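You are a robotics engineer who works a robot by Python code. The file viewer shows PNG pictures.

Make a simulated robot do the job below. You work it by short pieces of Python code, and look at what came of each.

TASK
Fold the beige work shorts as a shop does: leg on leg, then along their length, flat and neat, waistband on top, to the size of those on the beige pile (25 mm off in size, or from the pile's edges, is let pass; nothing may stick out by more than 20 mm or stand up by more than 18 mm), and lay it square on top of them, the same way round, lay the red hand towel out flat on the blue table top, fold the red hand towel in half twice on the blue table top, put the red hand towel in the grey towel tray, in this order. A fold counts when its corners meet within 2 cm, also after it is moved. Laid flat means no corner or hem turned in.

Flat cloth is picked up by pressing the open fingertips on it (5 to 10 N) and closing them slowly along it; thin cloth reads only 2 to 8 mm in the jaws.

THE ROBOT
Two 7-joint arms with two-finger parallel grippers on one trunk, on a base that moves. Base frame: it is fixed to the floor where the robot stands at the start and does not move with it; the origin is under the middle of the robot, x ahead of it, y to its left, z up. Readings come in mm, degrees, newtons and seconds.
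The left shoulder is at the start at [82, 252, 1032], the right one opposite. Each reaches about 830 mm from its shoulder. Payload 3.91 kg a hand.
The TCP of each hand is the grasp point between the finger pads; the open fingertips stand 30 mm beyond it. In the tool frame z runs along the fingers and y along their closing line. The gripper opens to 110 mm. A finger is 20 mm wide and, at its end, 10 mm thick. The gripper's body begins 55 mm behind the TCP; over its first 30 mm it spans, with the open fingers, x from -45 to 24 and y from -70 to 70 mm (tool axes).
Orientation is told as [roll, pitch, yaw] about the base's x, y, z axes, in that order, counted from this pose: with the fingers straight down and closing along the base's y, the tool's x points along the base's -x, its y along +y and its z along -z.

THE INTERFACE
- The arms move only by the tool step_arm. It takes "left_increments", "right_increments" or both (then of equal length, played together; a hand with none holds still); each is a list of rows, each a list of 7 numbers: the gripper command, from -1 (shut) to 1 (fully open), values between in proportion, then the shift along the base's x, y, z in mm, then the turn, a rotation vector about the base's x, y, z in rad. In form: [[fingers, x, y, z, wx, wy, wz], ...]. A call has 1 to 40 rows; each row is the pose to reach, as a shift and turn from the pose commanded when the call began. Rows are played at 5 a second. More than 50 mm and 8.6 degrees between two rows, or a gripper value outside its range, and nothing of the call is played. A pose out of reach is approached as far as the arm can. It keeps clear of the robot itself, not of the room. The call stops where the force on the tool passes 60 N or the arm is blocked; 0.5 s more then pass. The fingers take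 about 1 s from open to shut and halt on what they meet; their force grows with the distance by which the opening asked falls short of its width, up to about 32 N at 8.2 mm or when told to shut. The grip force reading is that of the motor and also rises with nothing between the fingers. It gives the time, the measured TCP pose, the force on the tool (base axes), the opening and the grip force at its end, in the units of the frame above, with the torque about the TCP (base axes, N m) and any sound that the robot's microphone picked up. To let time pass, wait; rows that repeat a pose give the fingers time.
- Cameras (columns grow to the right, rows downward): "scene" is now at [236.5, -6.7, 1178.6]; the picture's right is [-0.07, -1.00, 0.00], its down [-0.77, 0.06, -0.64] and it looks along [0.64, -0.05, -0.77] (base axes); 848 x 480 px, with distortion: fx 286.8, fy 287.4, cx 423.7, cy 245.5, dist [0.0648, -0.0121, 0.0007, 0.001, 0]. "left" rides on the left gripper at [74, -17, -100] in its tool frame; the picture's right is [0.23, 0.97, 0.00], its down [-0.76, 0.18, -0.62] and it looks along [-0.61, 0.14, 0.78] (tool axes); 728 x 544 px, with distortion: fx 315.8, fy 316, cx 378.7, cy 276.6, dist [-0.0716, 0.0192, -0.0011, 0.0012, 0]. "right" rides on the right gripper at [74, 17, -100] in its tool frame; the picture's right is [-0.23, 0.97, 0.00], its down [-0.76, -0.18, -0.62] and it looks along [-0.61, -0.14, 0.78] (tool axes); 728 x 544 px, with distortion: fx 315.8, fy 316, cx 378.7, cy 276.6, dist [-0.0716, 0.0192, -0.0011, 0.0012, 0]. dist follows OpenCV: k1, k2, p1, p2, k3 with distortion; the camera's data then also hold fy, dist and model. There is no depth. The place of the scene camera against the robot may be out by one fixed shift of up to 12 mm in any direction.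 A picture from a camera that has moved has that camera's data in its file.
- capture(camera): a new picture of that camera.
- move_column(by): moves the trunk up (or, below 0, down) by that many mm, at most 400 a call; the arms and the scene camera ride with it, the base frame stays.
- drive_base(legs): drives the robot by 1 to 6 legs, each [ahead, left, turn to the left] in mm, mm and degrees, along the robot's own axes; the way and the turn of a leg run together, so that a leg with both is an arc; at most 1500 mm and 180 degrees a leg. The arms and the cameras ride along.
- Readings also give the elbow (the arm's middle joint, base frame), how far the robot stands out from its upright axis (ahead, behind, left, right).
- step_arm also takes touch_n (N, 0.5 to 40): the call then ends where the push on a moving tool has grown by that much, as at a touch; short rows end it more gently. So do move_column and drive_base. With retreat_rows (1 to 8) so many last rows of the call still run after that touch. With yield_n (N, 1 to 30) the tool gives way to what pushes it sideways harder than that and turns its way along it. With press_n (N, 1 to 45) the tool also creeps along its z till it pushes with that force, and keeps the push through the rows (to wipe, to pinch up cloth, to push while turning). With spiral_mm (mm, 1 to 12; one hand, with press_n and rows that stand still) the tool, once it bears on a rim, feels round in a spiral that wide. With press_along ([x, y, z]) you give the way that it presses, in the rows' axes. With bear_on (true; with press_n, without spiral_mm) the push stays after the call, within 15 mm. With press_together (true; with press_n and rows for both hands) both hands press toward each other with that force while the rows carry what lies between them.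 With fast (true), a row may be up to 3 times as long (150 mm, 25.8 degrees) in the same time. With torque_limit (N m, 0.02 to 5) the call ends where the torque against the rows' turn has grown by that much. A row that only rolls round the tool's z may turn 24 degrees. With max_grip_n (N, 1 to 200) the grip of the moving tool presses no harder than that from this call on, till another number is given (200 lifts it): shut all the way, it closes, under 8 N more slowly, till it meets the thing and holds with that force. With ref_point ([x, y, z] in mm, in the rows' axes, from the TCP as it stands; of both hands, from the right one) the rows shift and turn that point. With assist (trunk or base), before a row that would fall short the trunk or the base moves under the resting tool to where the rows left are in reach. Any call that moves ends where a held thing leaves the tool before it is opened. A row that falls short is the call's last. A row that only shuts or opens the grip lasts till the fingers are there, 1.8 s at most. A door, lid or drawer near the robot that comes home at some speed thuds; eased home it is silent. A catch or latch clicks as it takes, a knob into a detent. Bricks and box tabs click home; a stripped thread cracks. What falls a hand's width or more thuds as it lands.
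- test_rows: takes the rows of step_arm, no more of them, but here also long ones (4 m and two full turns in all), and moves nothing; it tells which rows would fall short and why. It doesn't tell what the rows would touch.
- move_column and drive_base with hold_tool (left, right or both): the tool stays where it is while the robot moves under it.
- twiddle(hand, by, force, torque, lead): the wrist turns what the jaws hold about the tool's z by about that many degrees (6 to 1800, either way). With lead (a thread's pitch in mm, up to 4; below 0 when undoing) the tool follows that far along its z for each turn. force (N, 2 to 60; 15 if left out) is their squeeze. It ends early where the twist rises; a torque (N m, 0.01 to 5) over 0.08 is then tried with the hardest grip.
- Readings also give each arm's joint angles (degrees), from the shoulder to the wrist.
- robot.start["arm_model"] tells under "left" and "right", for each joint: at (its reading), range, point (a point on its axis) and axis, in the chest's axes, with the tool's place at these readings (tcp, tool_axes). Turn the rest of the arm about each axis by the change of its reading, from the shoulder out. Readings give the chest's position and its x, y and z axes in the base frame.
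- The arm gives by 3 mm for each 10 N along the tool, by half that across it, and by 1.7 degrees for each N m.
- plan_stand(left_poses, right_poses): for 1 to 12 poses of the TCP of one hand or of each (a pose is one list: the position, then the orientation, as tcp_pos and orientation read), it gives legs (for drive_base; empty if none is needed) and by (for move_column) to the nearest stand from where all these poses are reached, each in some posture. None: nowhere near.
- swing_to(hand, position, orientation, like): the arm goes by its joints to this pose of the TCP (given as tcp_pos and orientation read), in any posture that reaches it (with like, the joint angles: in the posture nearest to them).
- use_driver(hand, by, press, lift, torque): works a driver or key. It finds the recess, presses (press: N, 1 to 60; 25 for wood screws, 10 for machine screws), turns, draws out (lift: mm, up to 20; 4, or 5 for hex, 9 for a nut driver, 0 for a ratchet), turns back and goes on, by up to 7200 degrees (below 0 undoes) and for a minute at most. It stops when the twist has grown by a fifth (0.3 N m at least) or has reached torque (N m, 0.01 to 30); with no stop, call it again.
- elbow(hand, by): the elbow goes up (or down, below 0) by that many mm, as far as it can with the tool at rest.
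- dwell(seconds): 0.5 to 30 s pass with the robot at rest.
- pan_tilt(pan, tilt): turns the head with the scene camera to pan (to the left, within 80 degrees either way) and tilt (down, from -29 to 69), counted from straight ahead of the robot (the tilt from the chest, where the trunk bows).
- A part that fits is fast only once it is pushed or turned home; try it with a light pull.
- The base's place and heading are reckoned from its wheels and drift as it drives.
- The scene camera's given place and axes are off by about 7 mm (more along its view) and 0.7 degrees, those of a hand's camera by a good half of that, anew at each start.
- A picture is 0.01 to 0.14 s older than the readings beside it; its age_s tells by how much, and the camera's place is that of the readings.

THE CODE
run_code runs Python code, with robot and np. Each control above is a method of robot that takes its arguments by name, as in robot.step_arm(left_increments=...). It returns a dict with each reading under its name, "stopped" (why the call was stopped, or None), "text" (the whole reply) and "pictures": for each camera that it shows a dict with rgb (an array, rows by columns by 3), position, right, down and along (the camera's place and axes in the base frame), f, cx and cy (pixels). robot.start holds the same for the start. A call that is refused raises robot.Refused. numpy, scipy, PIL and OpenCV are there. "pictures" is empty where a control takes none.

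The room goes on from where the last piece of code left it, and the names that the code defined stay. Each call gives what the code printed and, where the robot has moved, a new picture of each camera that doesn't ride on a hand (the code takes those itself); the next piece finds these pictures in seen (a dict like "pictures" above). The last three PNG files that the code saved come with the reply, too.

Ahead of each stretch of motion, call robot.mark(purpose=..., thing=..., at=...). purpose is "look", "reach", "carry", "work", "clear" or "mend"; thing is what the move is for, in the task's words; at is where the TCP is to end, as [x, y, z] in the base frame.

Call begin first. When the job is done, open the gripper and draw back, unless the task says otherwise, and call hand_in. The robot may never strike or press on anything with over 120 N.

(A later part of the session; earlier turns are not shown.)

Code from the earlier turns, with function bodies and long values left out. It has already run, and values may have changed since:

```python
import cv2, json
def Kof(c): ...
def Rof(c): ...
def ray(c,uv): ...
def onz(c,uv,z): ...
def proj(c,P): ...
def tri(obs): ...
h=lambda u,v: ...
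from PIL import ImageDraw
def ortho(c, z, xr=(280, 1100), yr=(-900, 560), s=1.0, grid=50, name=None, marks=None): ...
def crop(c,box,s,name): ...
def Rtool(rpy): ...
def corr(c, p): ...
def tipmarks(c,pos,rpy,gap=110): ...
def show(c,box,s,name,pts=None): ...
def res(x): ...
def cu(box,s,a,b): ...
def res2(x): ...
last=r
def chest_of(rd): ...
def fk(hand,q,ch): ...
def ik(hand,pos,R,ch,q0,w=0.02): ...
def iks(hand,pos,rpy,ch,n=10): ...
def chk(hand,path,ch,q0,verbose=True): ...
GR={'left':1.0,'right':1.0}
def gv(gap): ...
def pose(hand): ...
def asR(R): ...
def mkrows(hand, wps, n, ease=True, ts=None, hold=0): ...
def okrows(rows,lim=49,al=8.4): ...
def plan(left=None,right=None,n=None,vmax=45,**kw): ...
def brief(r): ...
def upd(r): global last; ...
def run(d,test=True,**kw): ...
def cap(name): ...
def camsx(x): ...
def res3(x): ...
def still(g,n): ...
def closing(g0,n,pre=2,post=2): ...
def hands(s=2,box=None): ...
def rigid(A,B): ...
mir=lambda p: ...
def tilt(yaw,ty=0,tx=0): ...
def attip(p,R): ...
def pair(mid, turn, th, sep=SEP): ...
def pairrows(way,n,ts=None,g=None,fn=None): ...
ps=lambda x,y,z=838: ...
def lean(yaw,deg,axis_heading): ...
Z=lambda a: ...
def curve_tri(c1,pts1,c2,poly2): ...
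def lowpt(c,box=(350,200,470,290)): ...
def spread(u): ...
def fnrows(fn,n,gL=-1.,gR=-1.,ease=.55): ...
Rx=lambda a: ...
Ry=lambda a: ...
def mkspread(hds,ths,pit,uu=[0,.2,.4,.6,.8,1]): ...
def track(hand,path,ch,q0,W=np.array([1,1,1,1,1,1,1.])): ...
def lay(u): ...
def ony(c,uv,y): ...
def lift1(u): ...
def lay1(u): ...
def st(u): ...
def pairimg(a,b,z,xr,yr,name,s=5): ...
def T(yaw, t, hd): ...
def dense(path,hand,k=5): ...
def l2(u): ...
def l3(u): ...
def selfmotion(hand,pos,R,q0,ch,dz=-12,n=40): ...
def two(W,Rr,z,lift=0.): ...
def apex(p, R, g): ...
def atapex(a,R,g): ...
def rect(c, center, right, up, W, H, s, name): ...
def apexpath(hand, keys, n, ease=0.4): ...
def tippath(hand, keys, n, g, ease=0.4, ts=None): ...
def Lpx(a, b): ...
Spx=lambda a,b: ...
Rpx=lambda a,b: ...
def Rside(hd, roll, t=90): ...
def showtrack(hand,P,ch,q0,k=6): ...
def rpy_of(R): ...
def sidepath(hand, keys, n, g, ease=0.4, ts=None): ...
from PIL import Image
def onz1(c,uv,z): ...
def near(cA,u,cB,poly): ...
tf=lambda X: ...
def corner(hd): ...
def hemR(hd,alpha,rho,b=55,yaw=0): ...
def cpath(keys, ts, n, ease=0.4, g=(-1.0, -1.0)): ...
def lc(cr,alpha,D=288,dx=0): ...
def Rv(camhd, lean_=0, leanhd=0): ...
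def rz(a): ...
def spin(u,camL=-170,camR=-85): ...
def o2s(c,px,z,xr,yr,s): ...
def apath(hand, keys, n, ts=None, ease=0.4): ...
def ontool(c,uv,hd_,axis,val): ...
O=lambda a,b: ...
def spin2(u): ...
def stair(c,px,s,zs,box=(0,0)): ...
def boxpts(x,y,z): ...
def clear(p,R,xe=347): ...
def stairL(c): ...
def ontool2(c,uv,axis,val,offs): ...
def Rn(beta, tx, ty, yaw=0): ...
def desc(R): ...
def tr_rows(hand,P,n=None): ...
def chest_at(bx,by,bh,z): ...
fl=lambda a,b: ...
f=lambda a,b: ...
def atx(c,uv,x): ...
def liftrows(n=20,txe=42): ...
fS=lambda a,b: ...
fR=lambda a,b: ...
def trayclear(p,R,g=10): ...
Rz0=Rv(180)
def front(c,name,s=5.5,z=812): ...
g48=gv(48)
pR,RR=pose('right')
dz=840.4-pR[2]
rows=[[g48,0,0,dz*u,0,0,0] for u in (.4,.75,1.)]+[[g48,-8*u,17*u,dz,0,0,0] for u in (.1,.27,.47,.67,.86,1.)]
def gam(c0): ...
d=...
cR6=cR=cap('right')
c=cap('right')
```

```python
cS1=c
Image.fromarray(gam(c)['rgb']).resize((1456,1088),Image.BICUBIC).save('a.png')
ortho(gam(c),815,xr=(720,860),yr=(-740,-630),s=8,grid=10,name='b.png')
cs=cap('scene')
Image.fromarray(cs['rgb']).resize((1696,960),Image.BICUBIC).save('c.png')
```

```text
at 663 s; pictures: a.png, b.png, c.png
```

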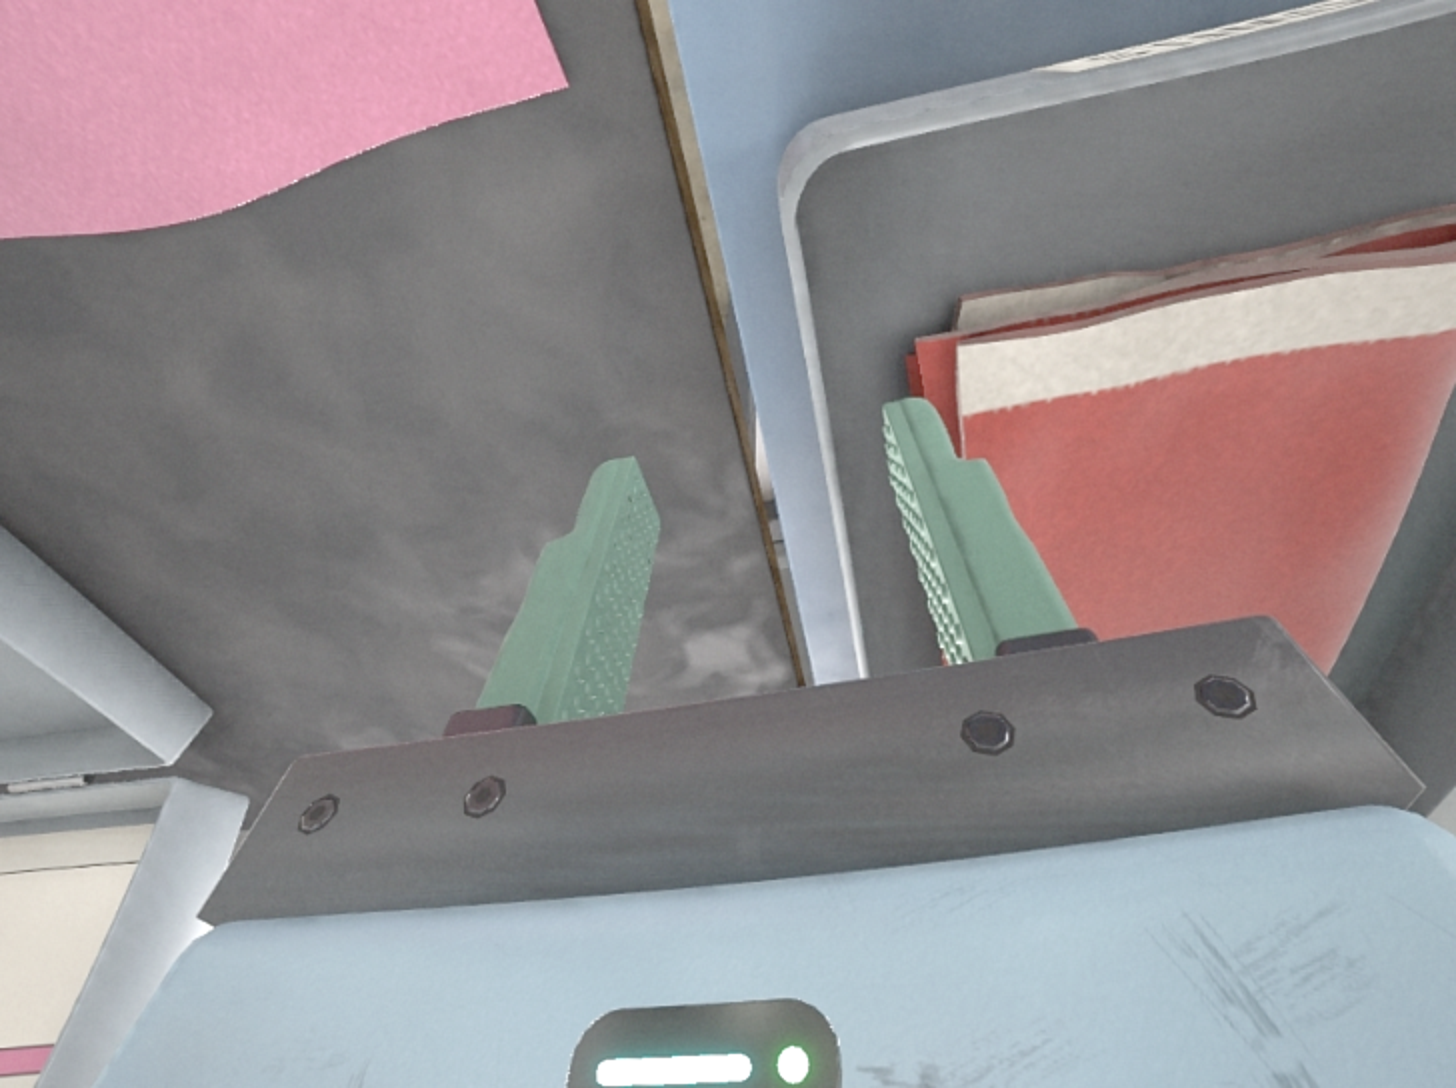

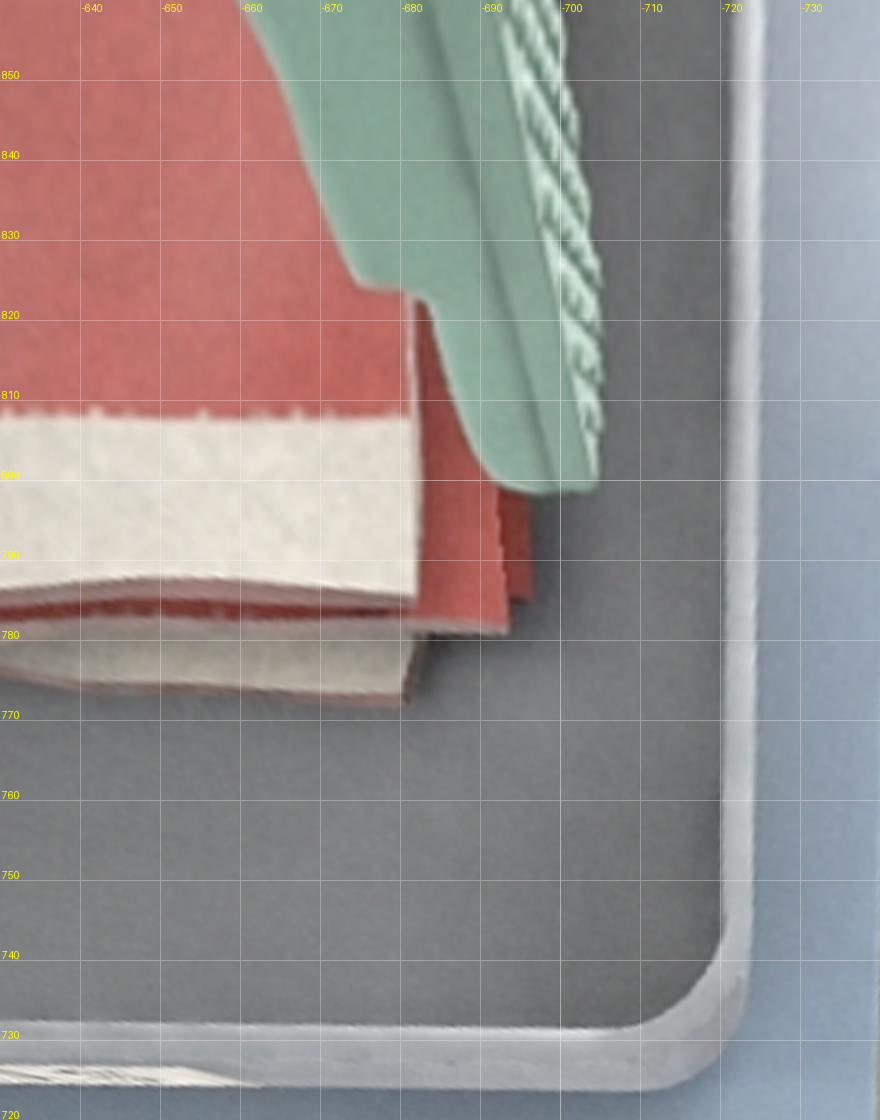

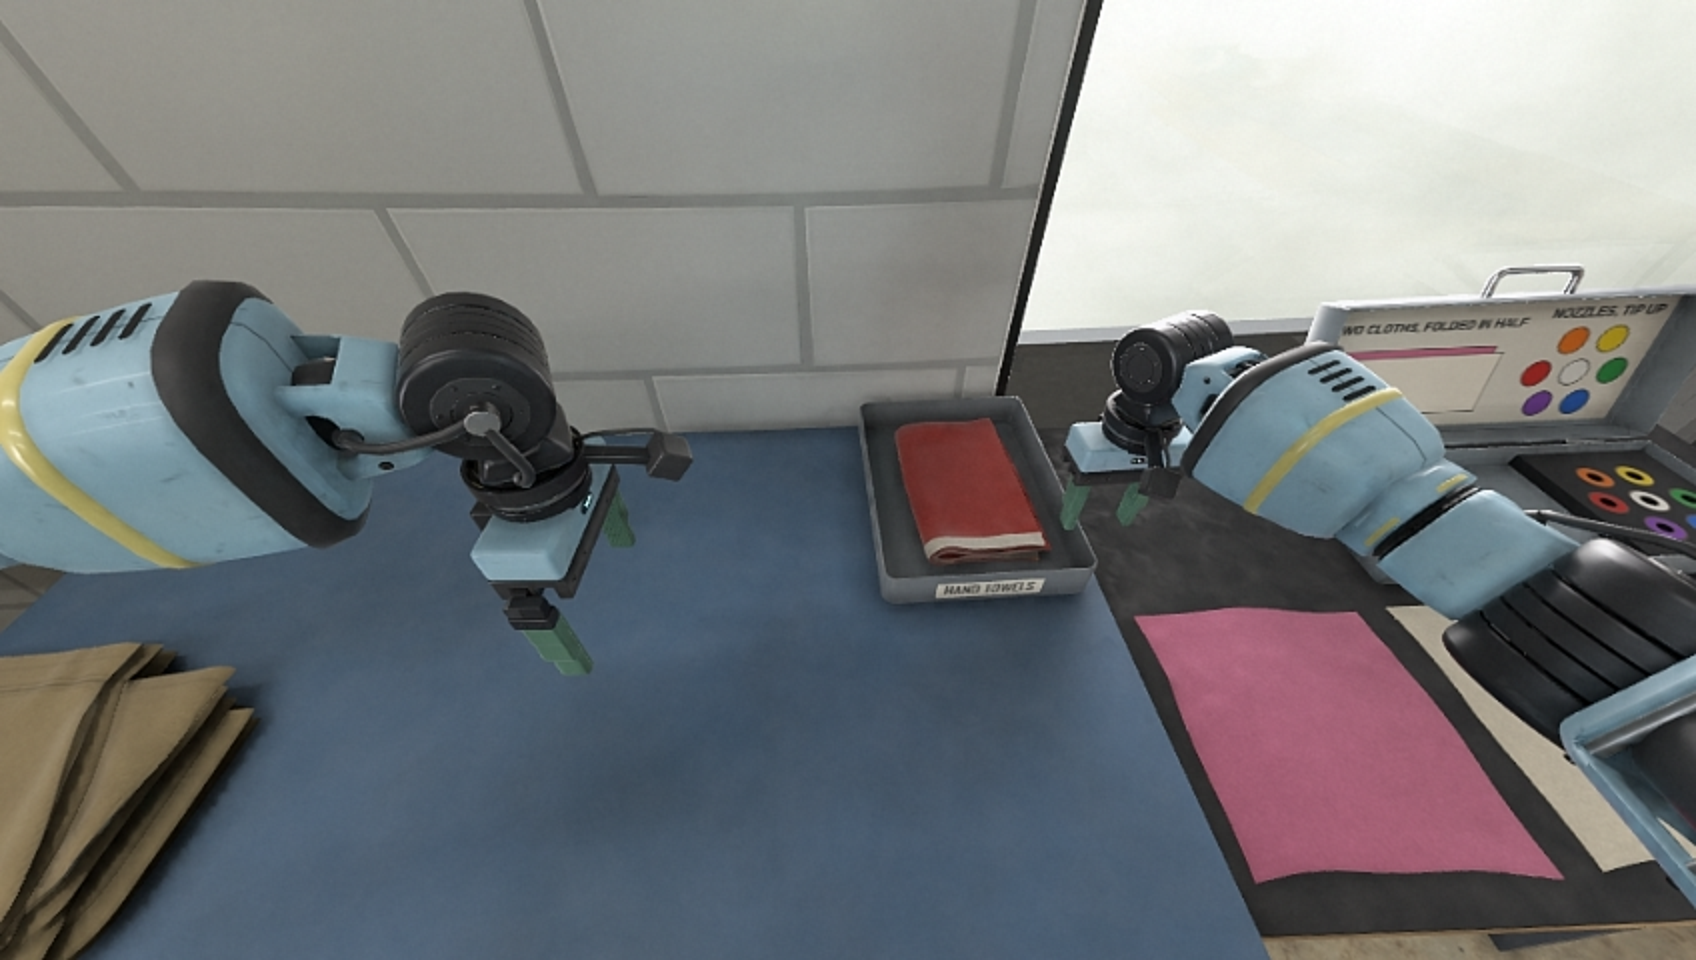

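```python
robot.mark(purpose='mend',thing='red hand towel',at=[757,-665,841])
d=plan(right=[((772,-700,894),Rz0,gv(30)),((758,-668,878),Rz0,gv(14)),((757,-665,846),Rz0,gv(14))],n=8)
r=run(d); print(r['text'])
c=cap('right'); cS2=c
ortho(gam(c),813,xr=(720,860),yr=(-740,-630),s=8,grid=10,name='b.png')
Image.fromarray(gam(c)['rgb']).resize((1456,1088),Image.BICUBIC).save('a.png')
```

```text
t 664.8 stopped None
  left [649.9, -233.0, 988.4] [-0.2, 0.0, 84.9] F [-0.3, 0.6, 0.7] gap 110.0 gf 0.0 q [106, 42, -88, 111, -93, 90, -25]
  right [757.3, -664.8, 845.7] [-0.1, 0.1, -0.1] F [0.7, 0.0, 0.0] gap 13.0 gf 0.0 q [76, 32, -61, 74, 60, -91, 33]
  > right joints allow a turn about the tool's z of: [190.0, -210.0]
time: 664.8
left_tcp_pos: [649.9, -233.0, 988.4]
left_orientation: [-0.2, 0.0, 84.9]
left_contact_force: [-0.3, 0.6, 0.7]
left_moment: [-0.08, -0.05, 0.0]
left_finger_gap: 110.0
left_grip_force: 0.0
left_joint angles: [105.6, 42.2, -88.5, 110.7, -93.4, 89.8, -25.4]
left_elbow: [515.1, 45.0, 1181.1]
right_tcp_pos: [757.3, -664.8, 845.7]
right_orientation: [-0.1, 0.1, -0.1]
right_contact_force: [0.7, 0.0, 0.0]
right_moment: [-0.03, 0.08, -0.03]
right_finger_gap: 13.0
right_grip_force: 0.0
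right_joint angles: [75.9, 31.5, -60.7, 73.6, 60.1, -90.9, 33.4]
right_elbow: [485.8, -811.9, 1046.1]
right joints allow a turn about the tool's z of: [190.0, -210.0]
trunk travel left (down, up): [-456.0, 58.0]
robot x, y, heading: [194.8, -399.6, -1.0]
stands out: [620.0, 280.0, 520.0, 480.0]
chest position: [220.4, -402.7, 1205.8]
chest axes: [[0.9414, -0.0195, -0.3368], [0.0207, 0.9998, 0.0], [0.3368, -0.0069, 0.9416]]
head pan, tilt: [-4.0, 45.0]
at 665 s; pictures: scene, b.png, a.png
```

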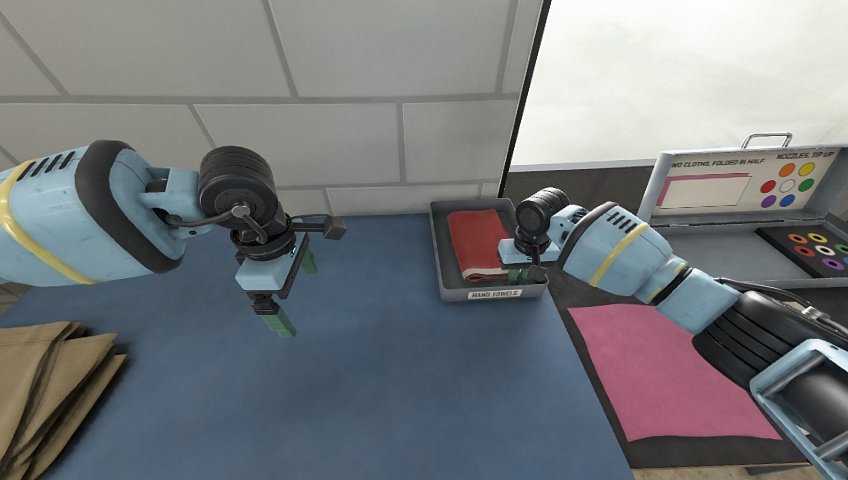

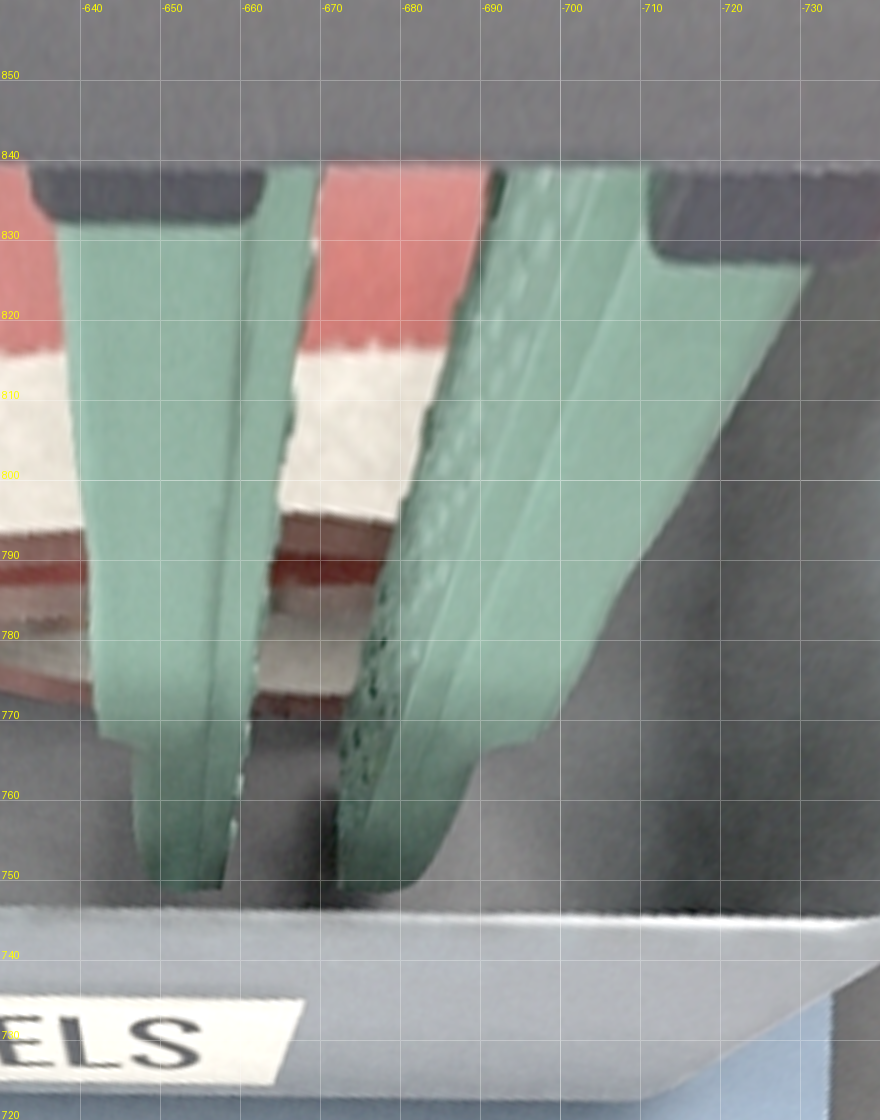

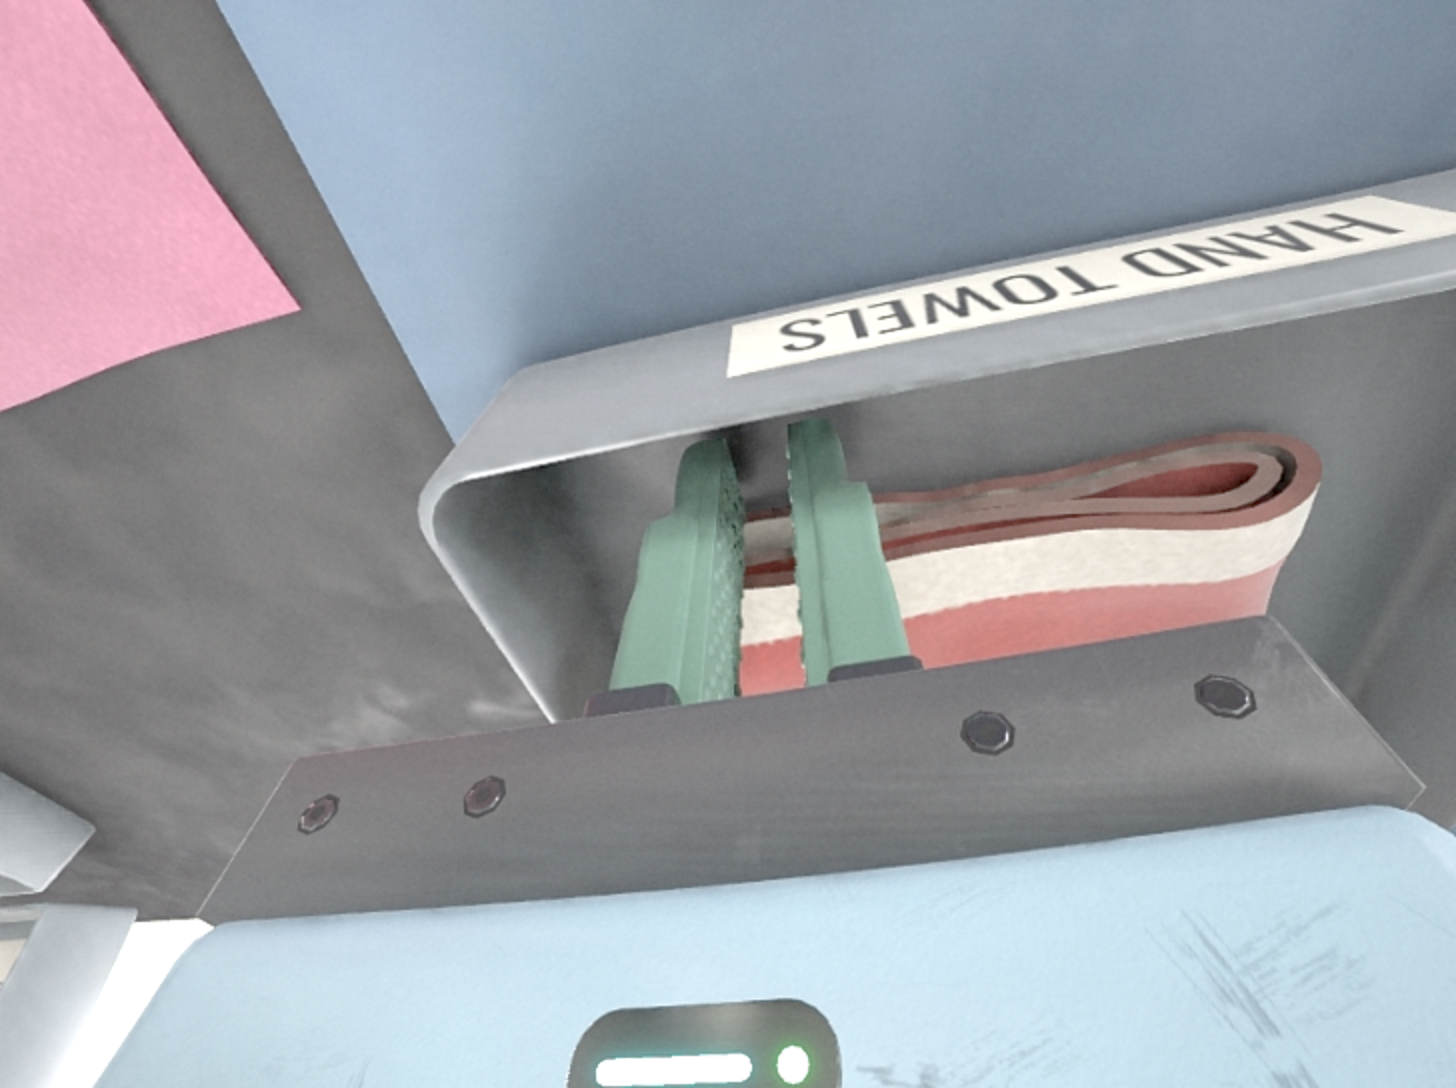

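```python
robot.mark(purpose='mend',thing='red hand towel',at=[778,-671,840.3])
p0,_=pose('right')
g=GR['right']
pts=[(758.5,-665,842),(760,-665,840.4),(764,-665.5,840.3),(769,-667.5,840.3),(774,-669.5,840.3),(778,-671,840.3)]
rows=[[g]+list(map(float,np.array(p)-p0))+[0,0,0] for p in pts]
r=run({'right_increments':rows},touch_n=2.5); print(r['stopped'])
c=cap('right'); cS3=c
ortho(gam(c),813,xr=(720,860),yr=(-740,-600),s=8,grid=10,name='b.png')
Image.fromarray(gam(c)['rgb']).resize((1456,1088),Image.BICUBIC).save('a.png')
```

```text
t 666.5 stopped None
  left [649.8, -233.0, 988.4] [-0.1, 0.0, 84.9] F [-0.2, 0.6, 0.7] gap 110.0 gf 0.1 q [106, 42, -88, 111, -93, 90, -25]
  right [778.0, -670.9, 841.0] [0.0, 0.0, -0.1] F [0.6, 0.1, 0.0] gap 13.0 gf 0.1 q [78, 29, -61, 66, 60, -89, 29]
  > right joints allow a turn about the tool's z of: [190.0, -200.0]
None
at 667 s; pictures: scene, b.png, a.png
```

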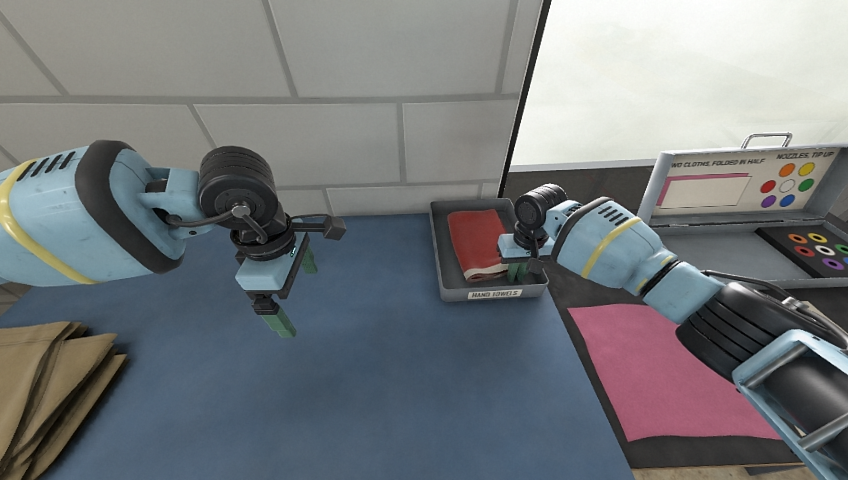

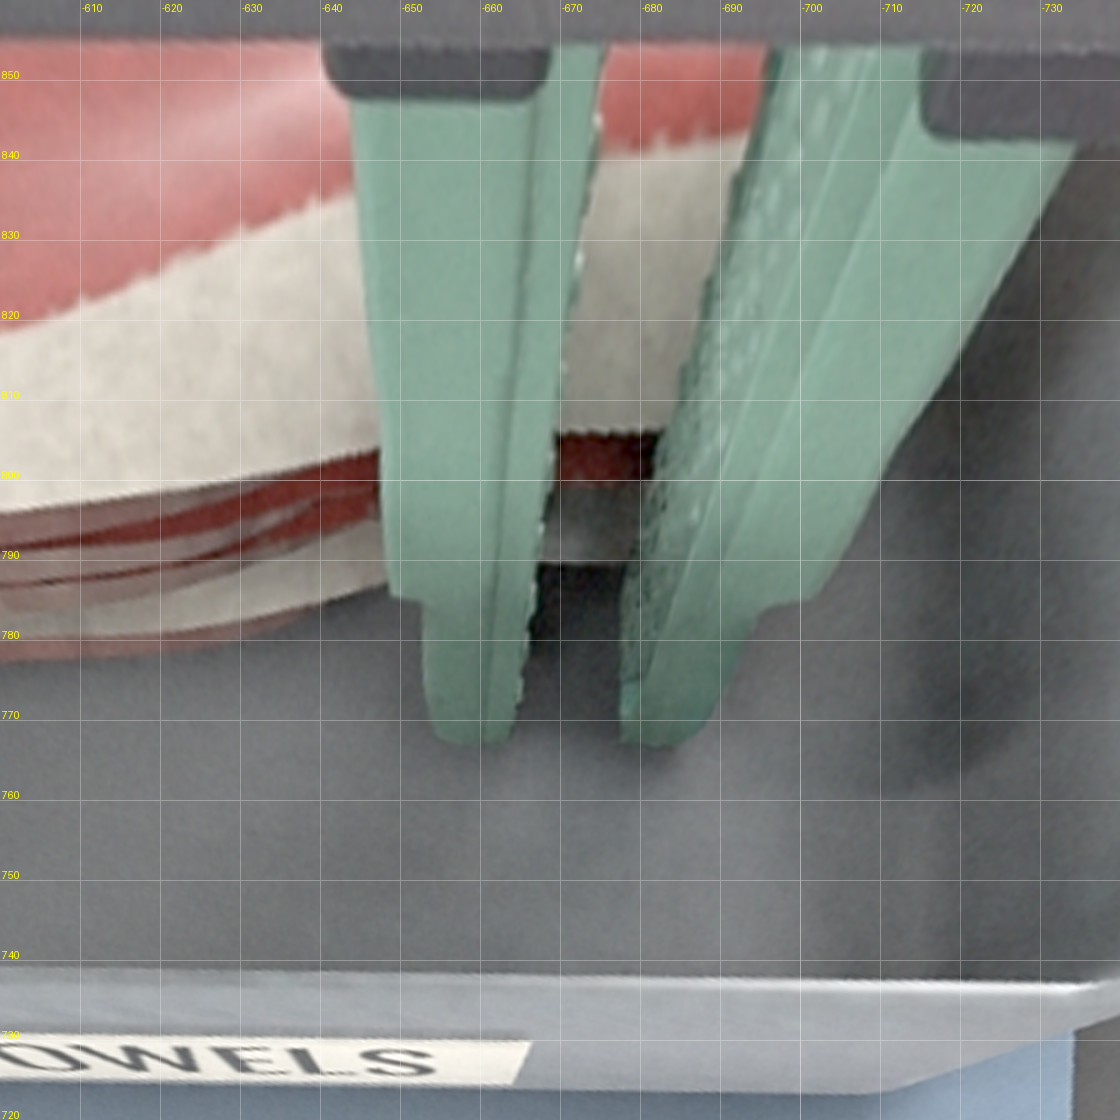

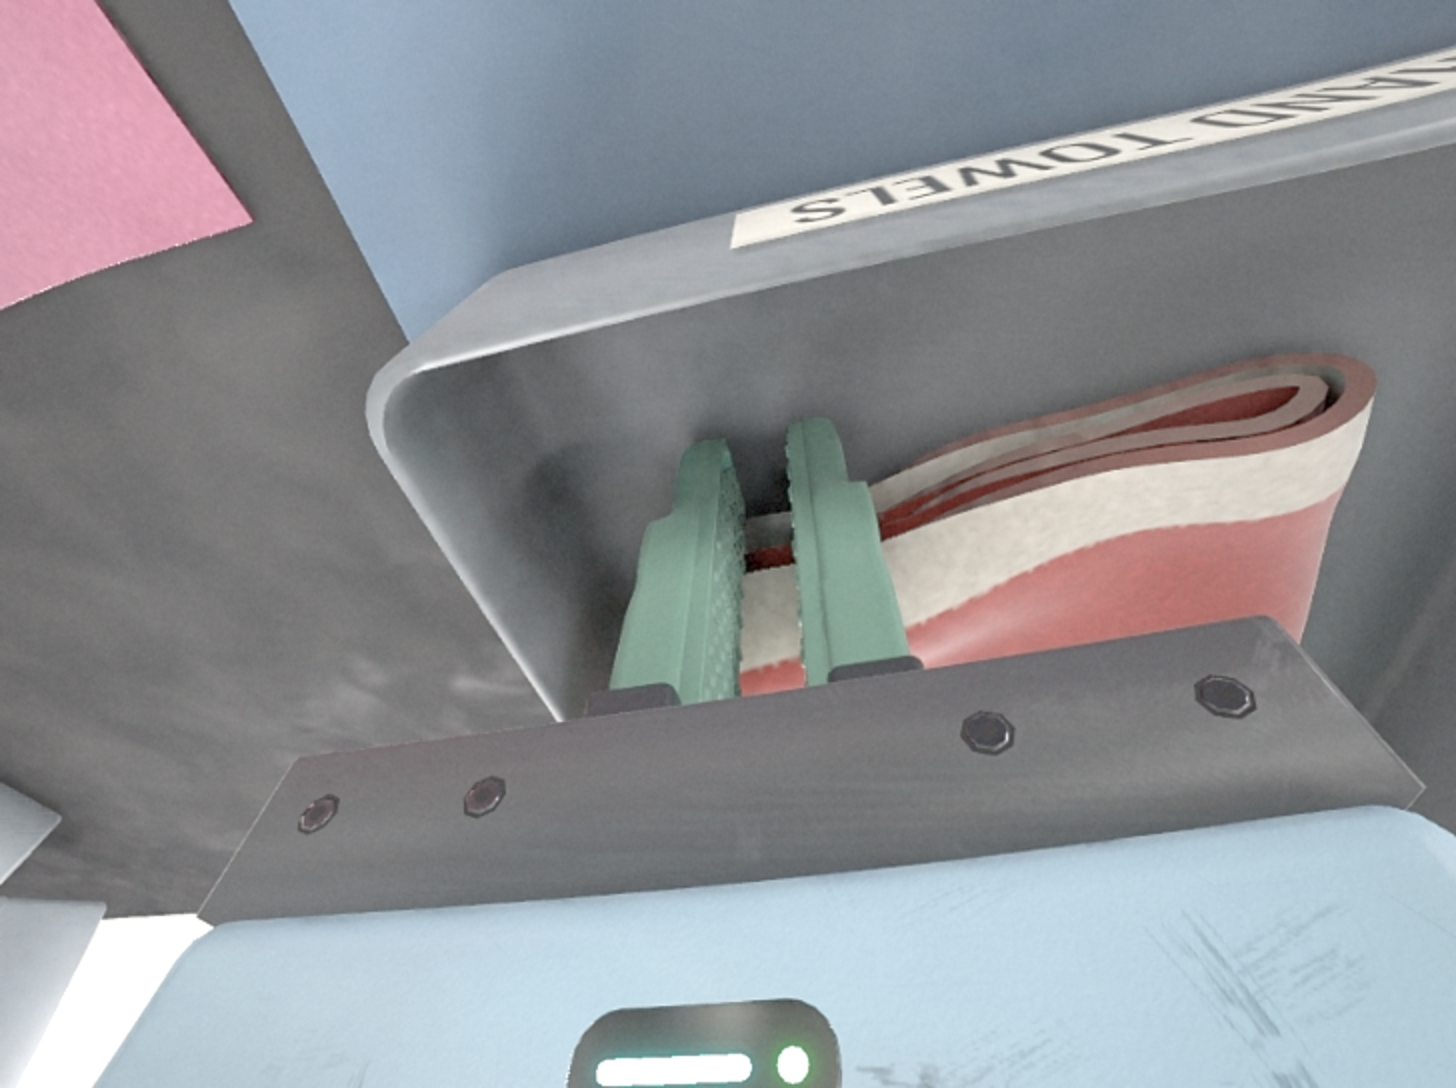

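```python
robot.mark(purpose='clear',thing='red hand towel',at=[780,-735,900])
d=plan(right=[((762,-673,842.5),Rz0,gv(14)),((758,-676,865),Rz0,gv(14)),((764,-700,895),Rz0,gv(30)),((780,-735,902),Rz0,gv(80))],n=11,ts=[3,5.5,8,11])
r=run(d); print(r['stopped'])
c=cap('right'); cS4=c
ortho(gam(c),815,xr=(720,860),yr=(-740,-630),s=8,grid=10,name='b.png')
Image.fromarray(gam(c)['rgb']).resize((1456,1088),Image.BICUBIC).save('a.png')
print(c['position'])
```

```text
t 669.1 stopped None
  left [649.9, -233.0, 988.3] [-0.1, 0.0, 84.9] F [-0.3, 0.6, 0.8] gap 110.0 gf 0.0 q [106, 42, -88, 111, -93, 90, -25]
  right [779.7, -735.4, 901.0] [0.2, 0.2, 0.0] F [1.0, 0.1, -0.3] gap 80.3 gf 0.1 q [81, 36, -57, 69, 63, -95, 24]
  > right joints allow a turn about the tool's z of: [200.0, -200.0]
None
[ 705.8 -720.3  997.3]
at 669 s; pictures: scene, b.png, a.png
```

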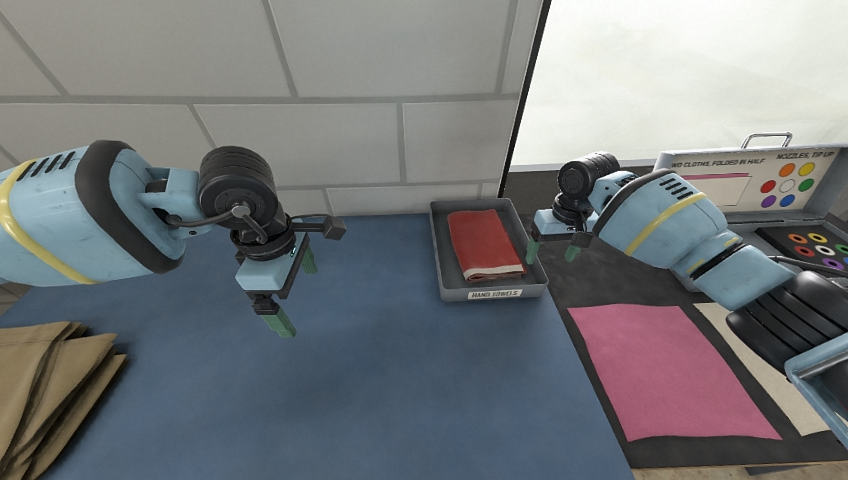

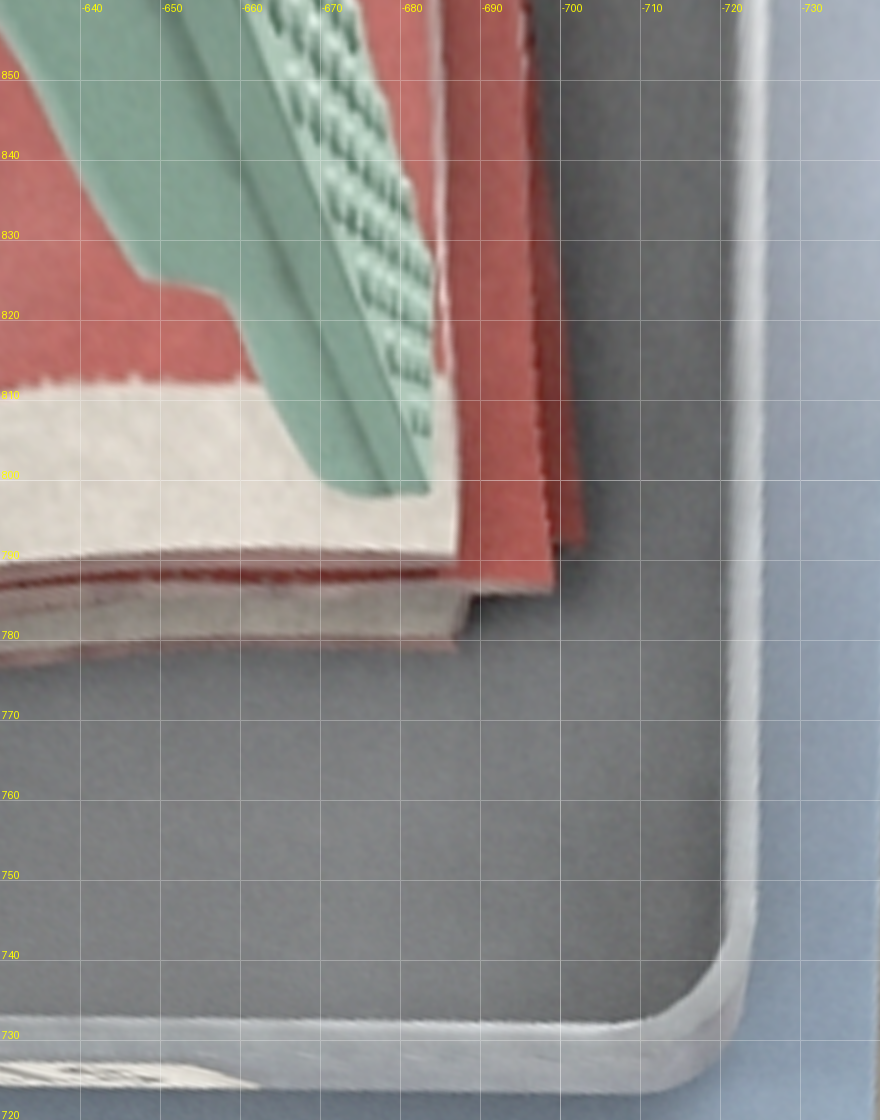

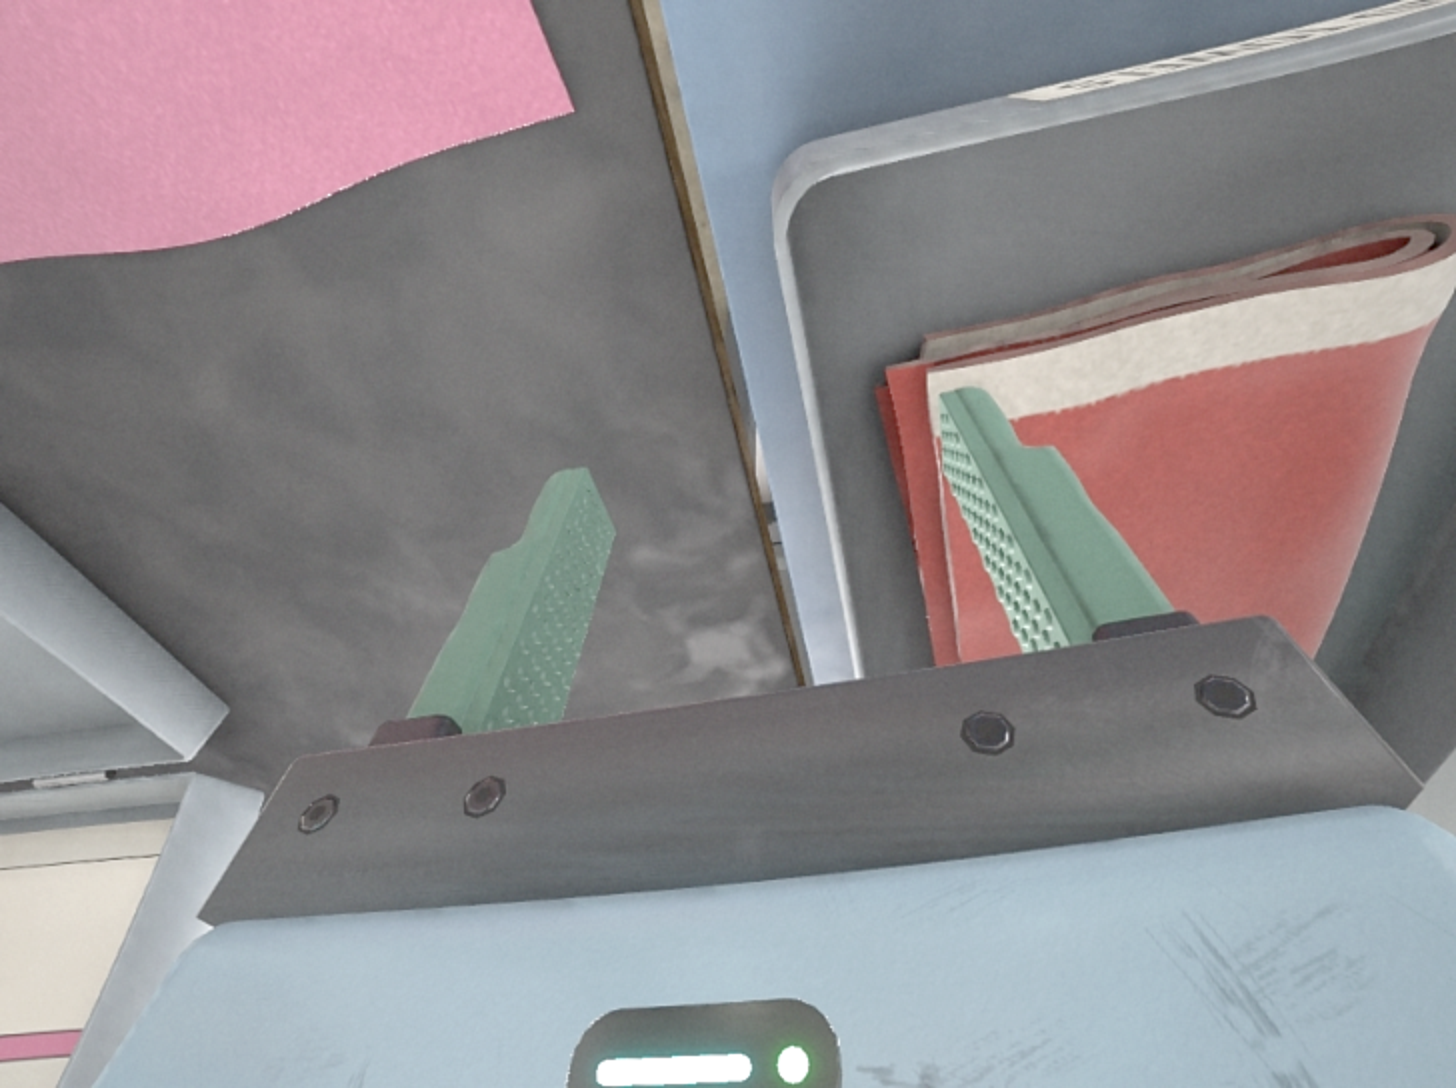

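```python
c=gam(cS4); p,R=pose('right')
def planeview(c,o,eu,ev,ur,vr,s,name,grid=5):
    U=ur[0]+(np.arange(int((ur[1]-ur[0])*s))+.5)/s; V=vr[0]+(np.arange(int((vr[1]-vr[0])*s))+.5)/s
    VV,UU=np.meshgrid(V,U,indexing='ij')
    P=o+UU.reshape(-1,1)*eu+VV.reshape(-1,1)*ev
    uv=proj(c,P).reshape(len(V),len(U),2).astype(np.float32)
    im=Image.fromarray(cv2.remap(np.ascontiguousarray(c['rgb']),uv[...,0],uv[...,1],cv2.INTER_CUBIC)).convert('RGBA')
    ov=Image.new('RGBA',im.size,(0,0,0,0));d=ImageDraw.Draw(ov)
    for u in range(int(np.ceil(ur[0]/grid)*grid),int(ur[1]),grid):
        q=(u-ur[0])*s; d.line([(q,0),(q,im.height)],fill=(255,255,255,70)); d.text((q+2,2),str(u),fill=(255,255,0,255))
    for v in range(int(np.ceil(vr[0]/grid)*grid),int(vr[1]),grid):
        q=(v-vr[0])*s; d.line([(0,q),(im.width,q)],fill=(255,255,255,70)); d.text((2,q-11),str(v),fill=(255,255,0,255))
    Image.alpha_composite(im,ov).convert('RGB').save(name)
planeview(c,p+10*R[:,0],R[:,1],R[:,2],(-70,70),(-45,45),9,'a.png')
ortho(c,812,xr=(760,830),yr=(-730,-610),s=11,grid=5,name='b.png')
# rim position from two views
ortho(c,853,xr=(720,850),yr=(-740,-690),s=8,grid=5,name='c.png')
```

```text
at 669 s; pictures: a.png, b.png, c.png
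```

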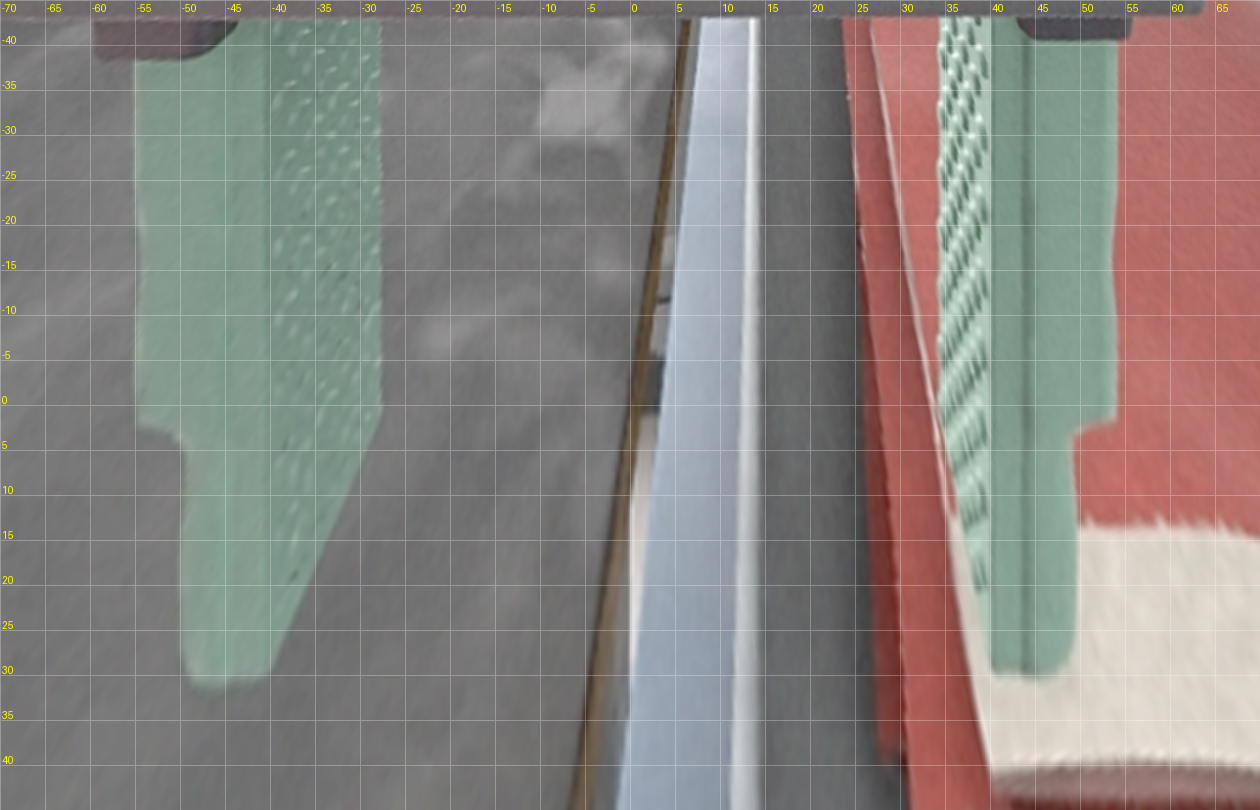

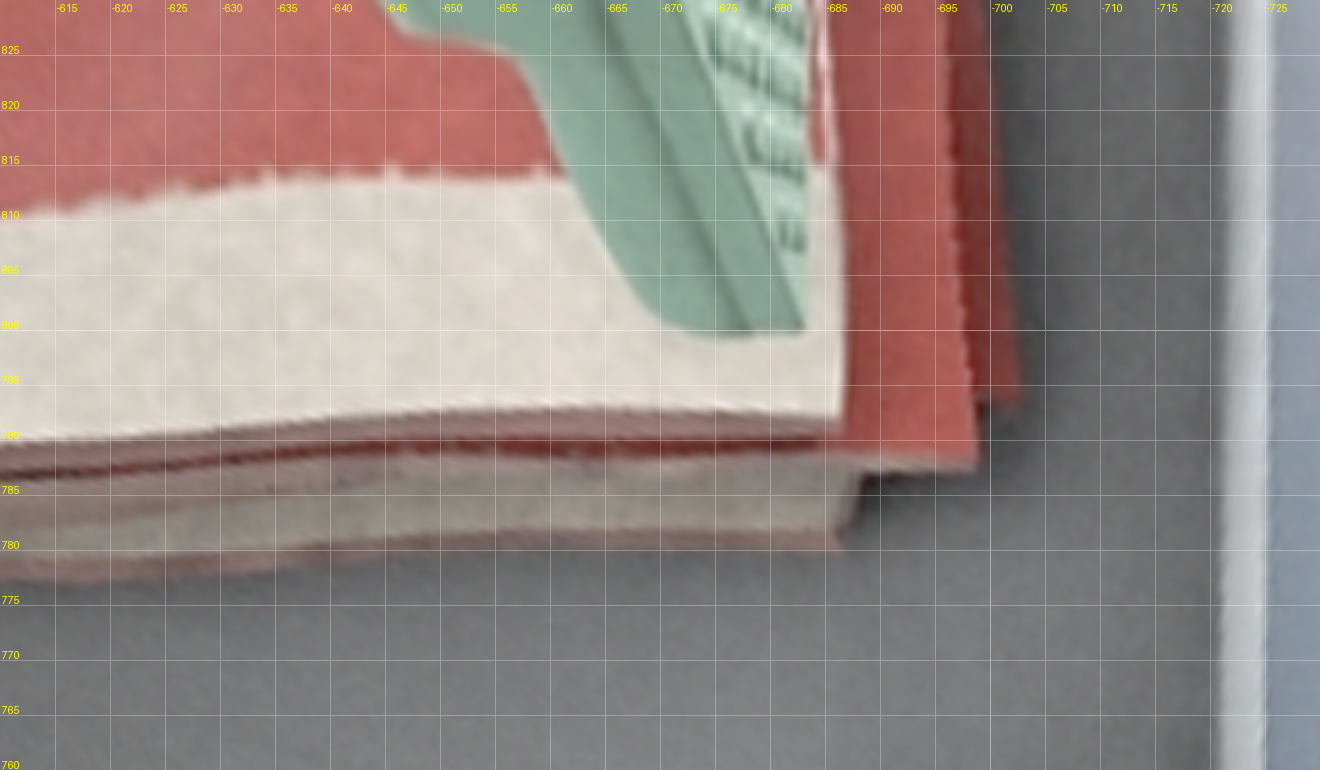

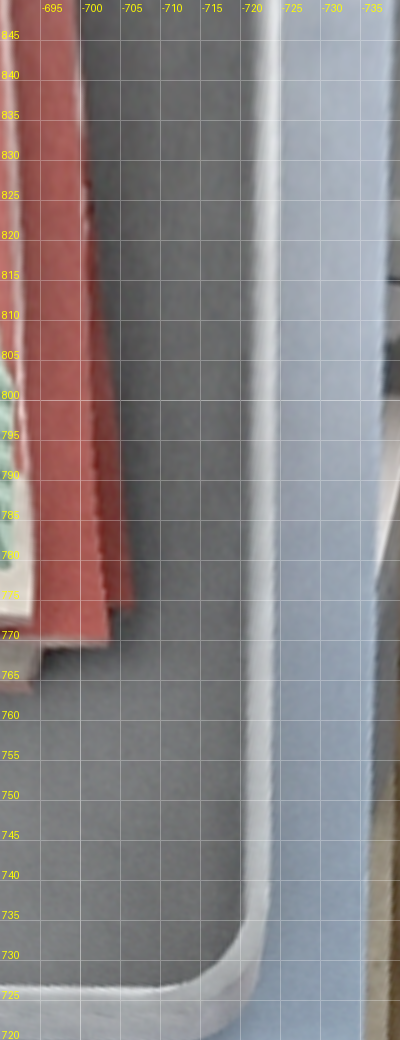

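```python
Rd=Rv(196)
robot.mark(purpose='mend',thing='red hand towel',at=[778.5,-680.5,862])
d=plan(right=[((779,-700,898),Rv(190),gv(60)),((778.5,-681,882),Rd,gv(48.5)),((778.5,-680.5,862),Rd,gv(48.5))],n=8)
r=run(d)
c=cap('right'); cS5=c
def fing(hand='right'):
    p,R=pose(hand); g=last[hand+'_finger_gap']
    out=[]
    for s in (1,-1):
        out.append([p+R@np.array([x,s*(g/2+t),30]) for x,t in ((-10,0),(10,0),(10,10),(-10,10))])
    return np.array(out)
F=fing(); print(F.round(1))
ortho(gam(c),812,xr=(750,830),yr=(-730,-620),s=11,grid=5,name='b.png',marks=[q for f in F for q in f])
Image.fromarray(gam(c)['rgb']).resize((1456,1088),Image.BICUBIC).save('a.png')
print(c['position'])
```

```text
t 671.1 stopped None
  left [649.9, -233.0, 988.4] [-0.2, 0.0, 84.9] F [-0.5, 0.7, 0.9] gap 110.0 gf 0.1 q [106, 42, -89, 111, -94, 90, -26]
  right [778.9, -680.1, 861.8] [-0.1, -0.3, 15.9] F [0.6, 0.1, 0.0] gap 49.1 gf 0.1 q [80, 31, -61, 68, 62, -91, 14]
  > right joints allow a turn about the tool's z of: [210.0, -190.0]
[[[ 782.  -653.8  831.8]
  [ 762.7 -659.2  831.7]
  [ 760.  -649.6  831.7]
  [ 779.2 -644.1  831.8]]

 [[ 795.4 -701.   831.9]
  [ 776.2 -706.5  831.8]
  [ 778.9 -716.1  831.8]
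  [ 798.1 -710.6  831.9]]]
[ 702.9 -685.6  957.7]
at 671 s; pictures: scene, b.png, a.png
```

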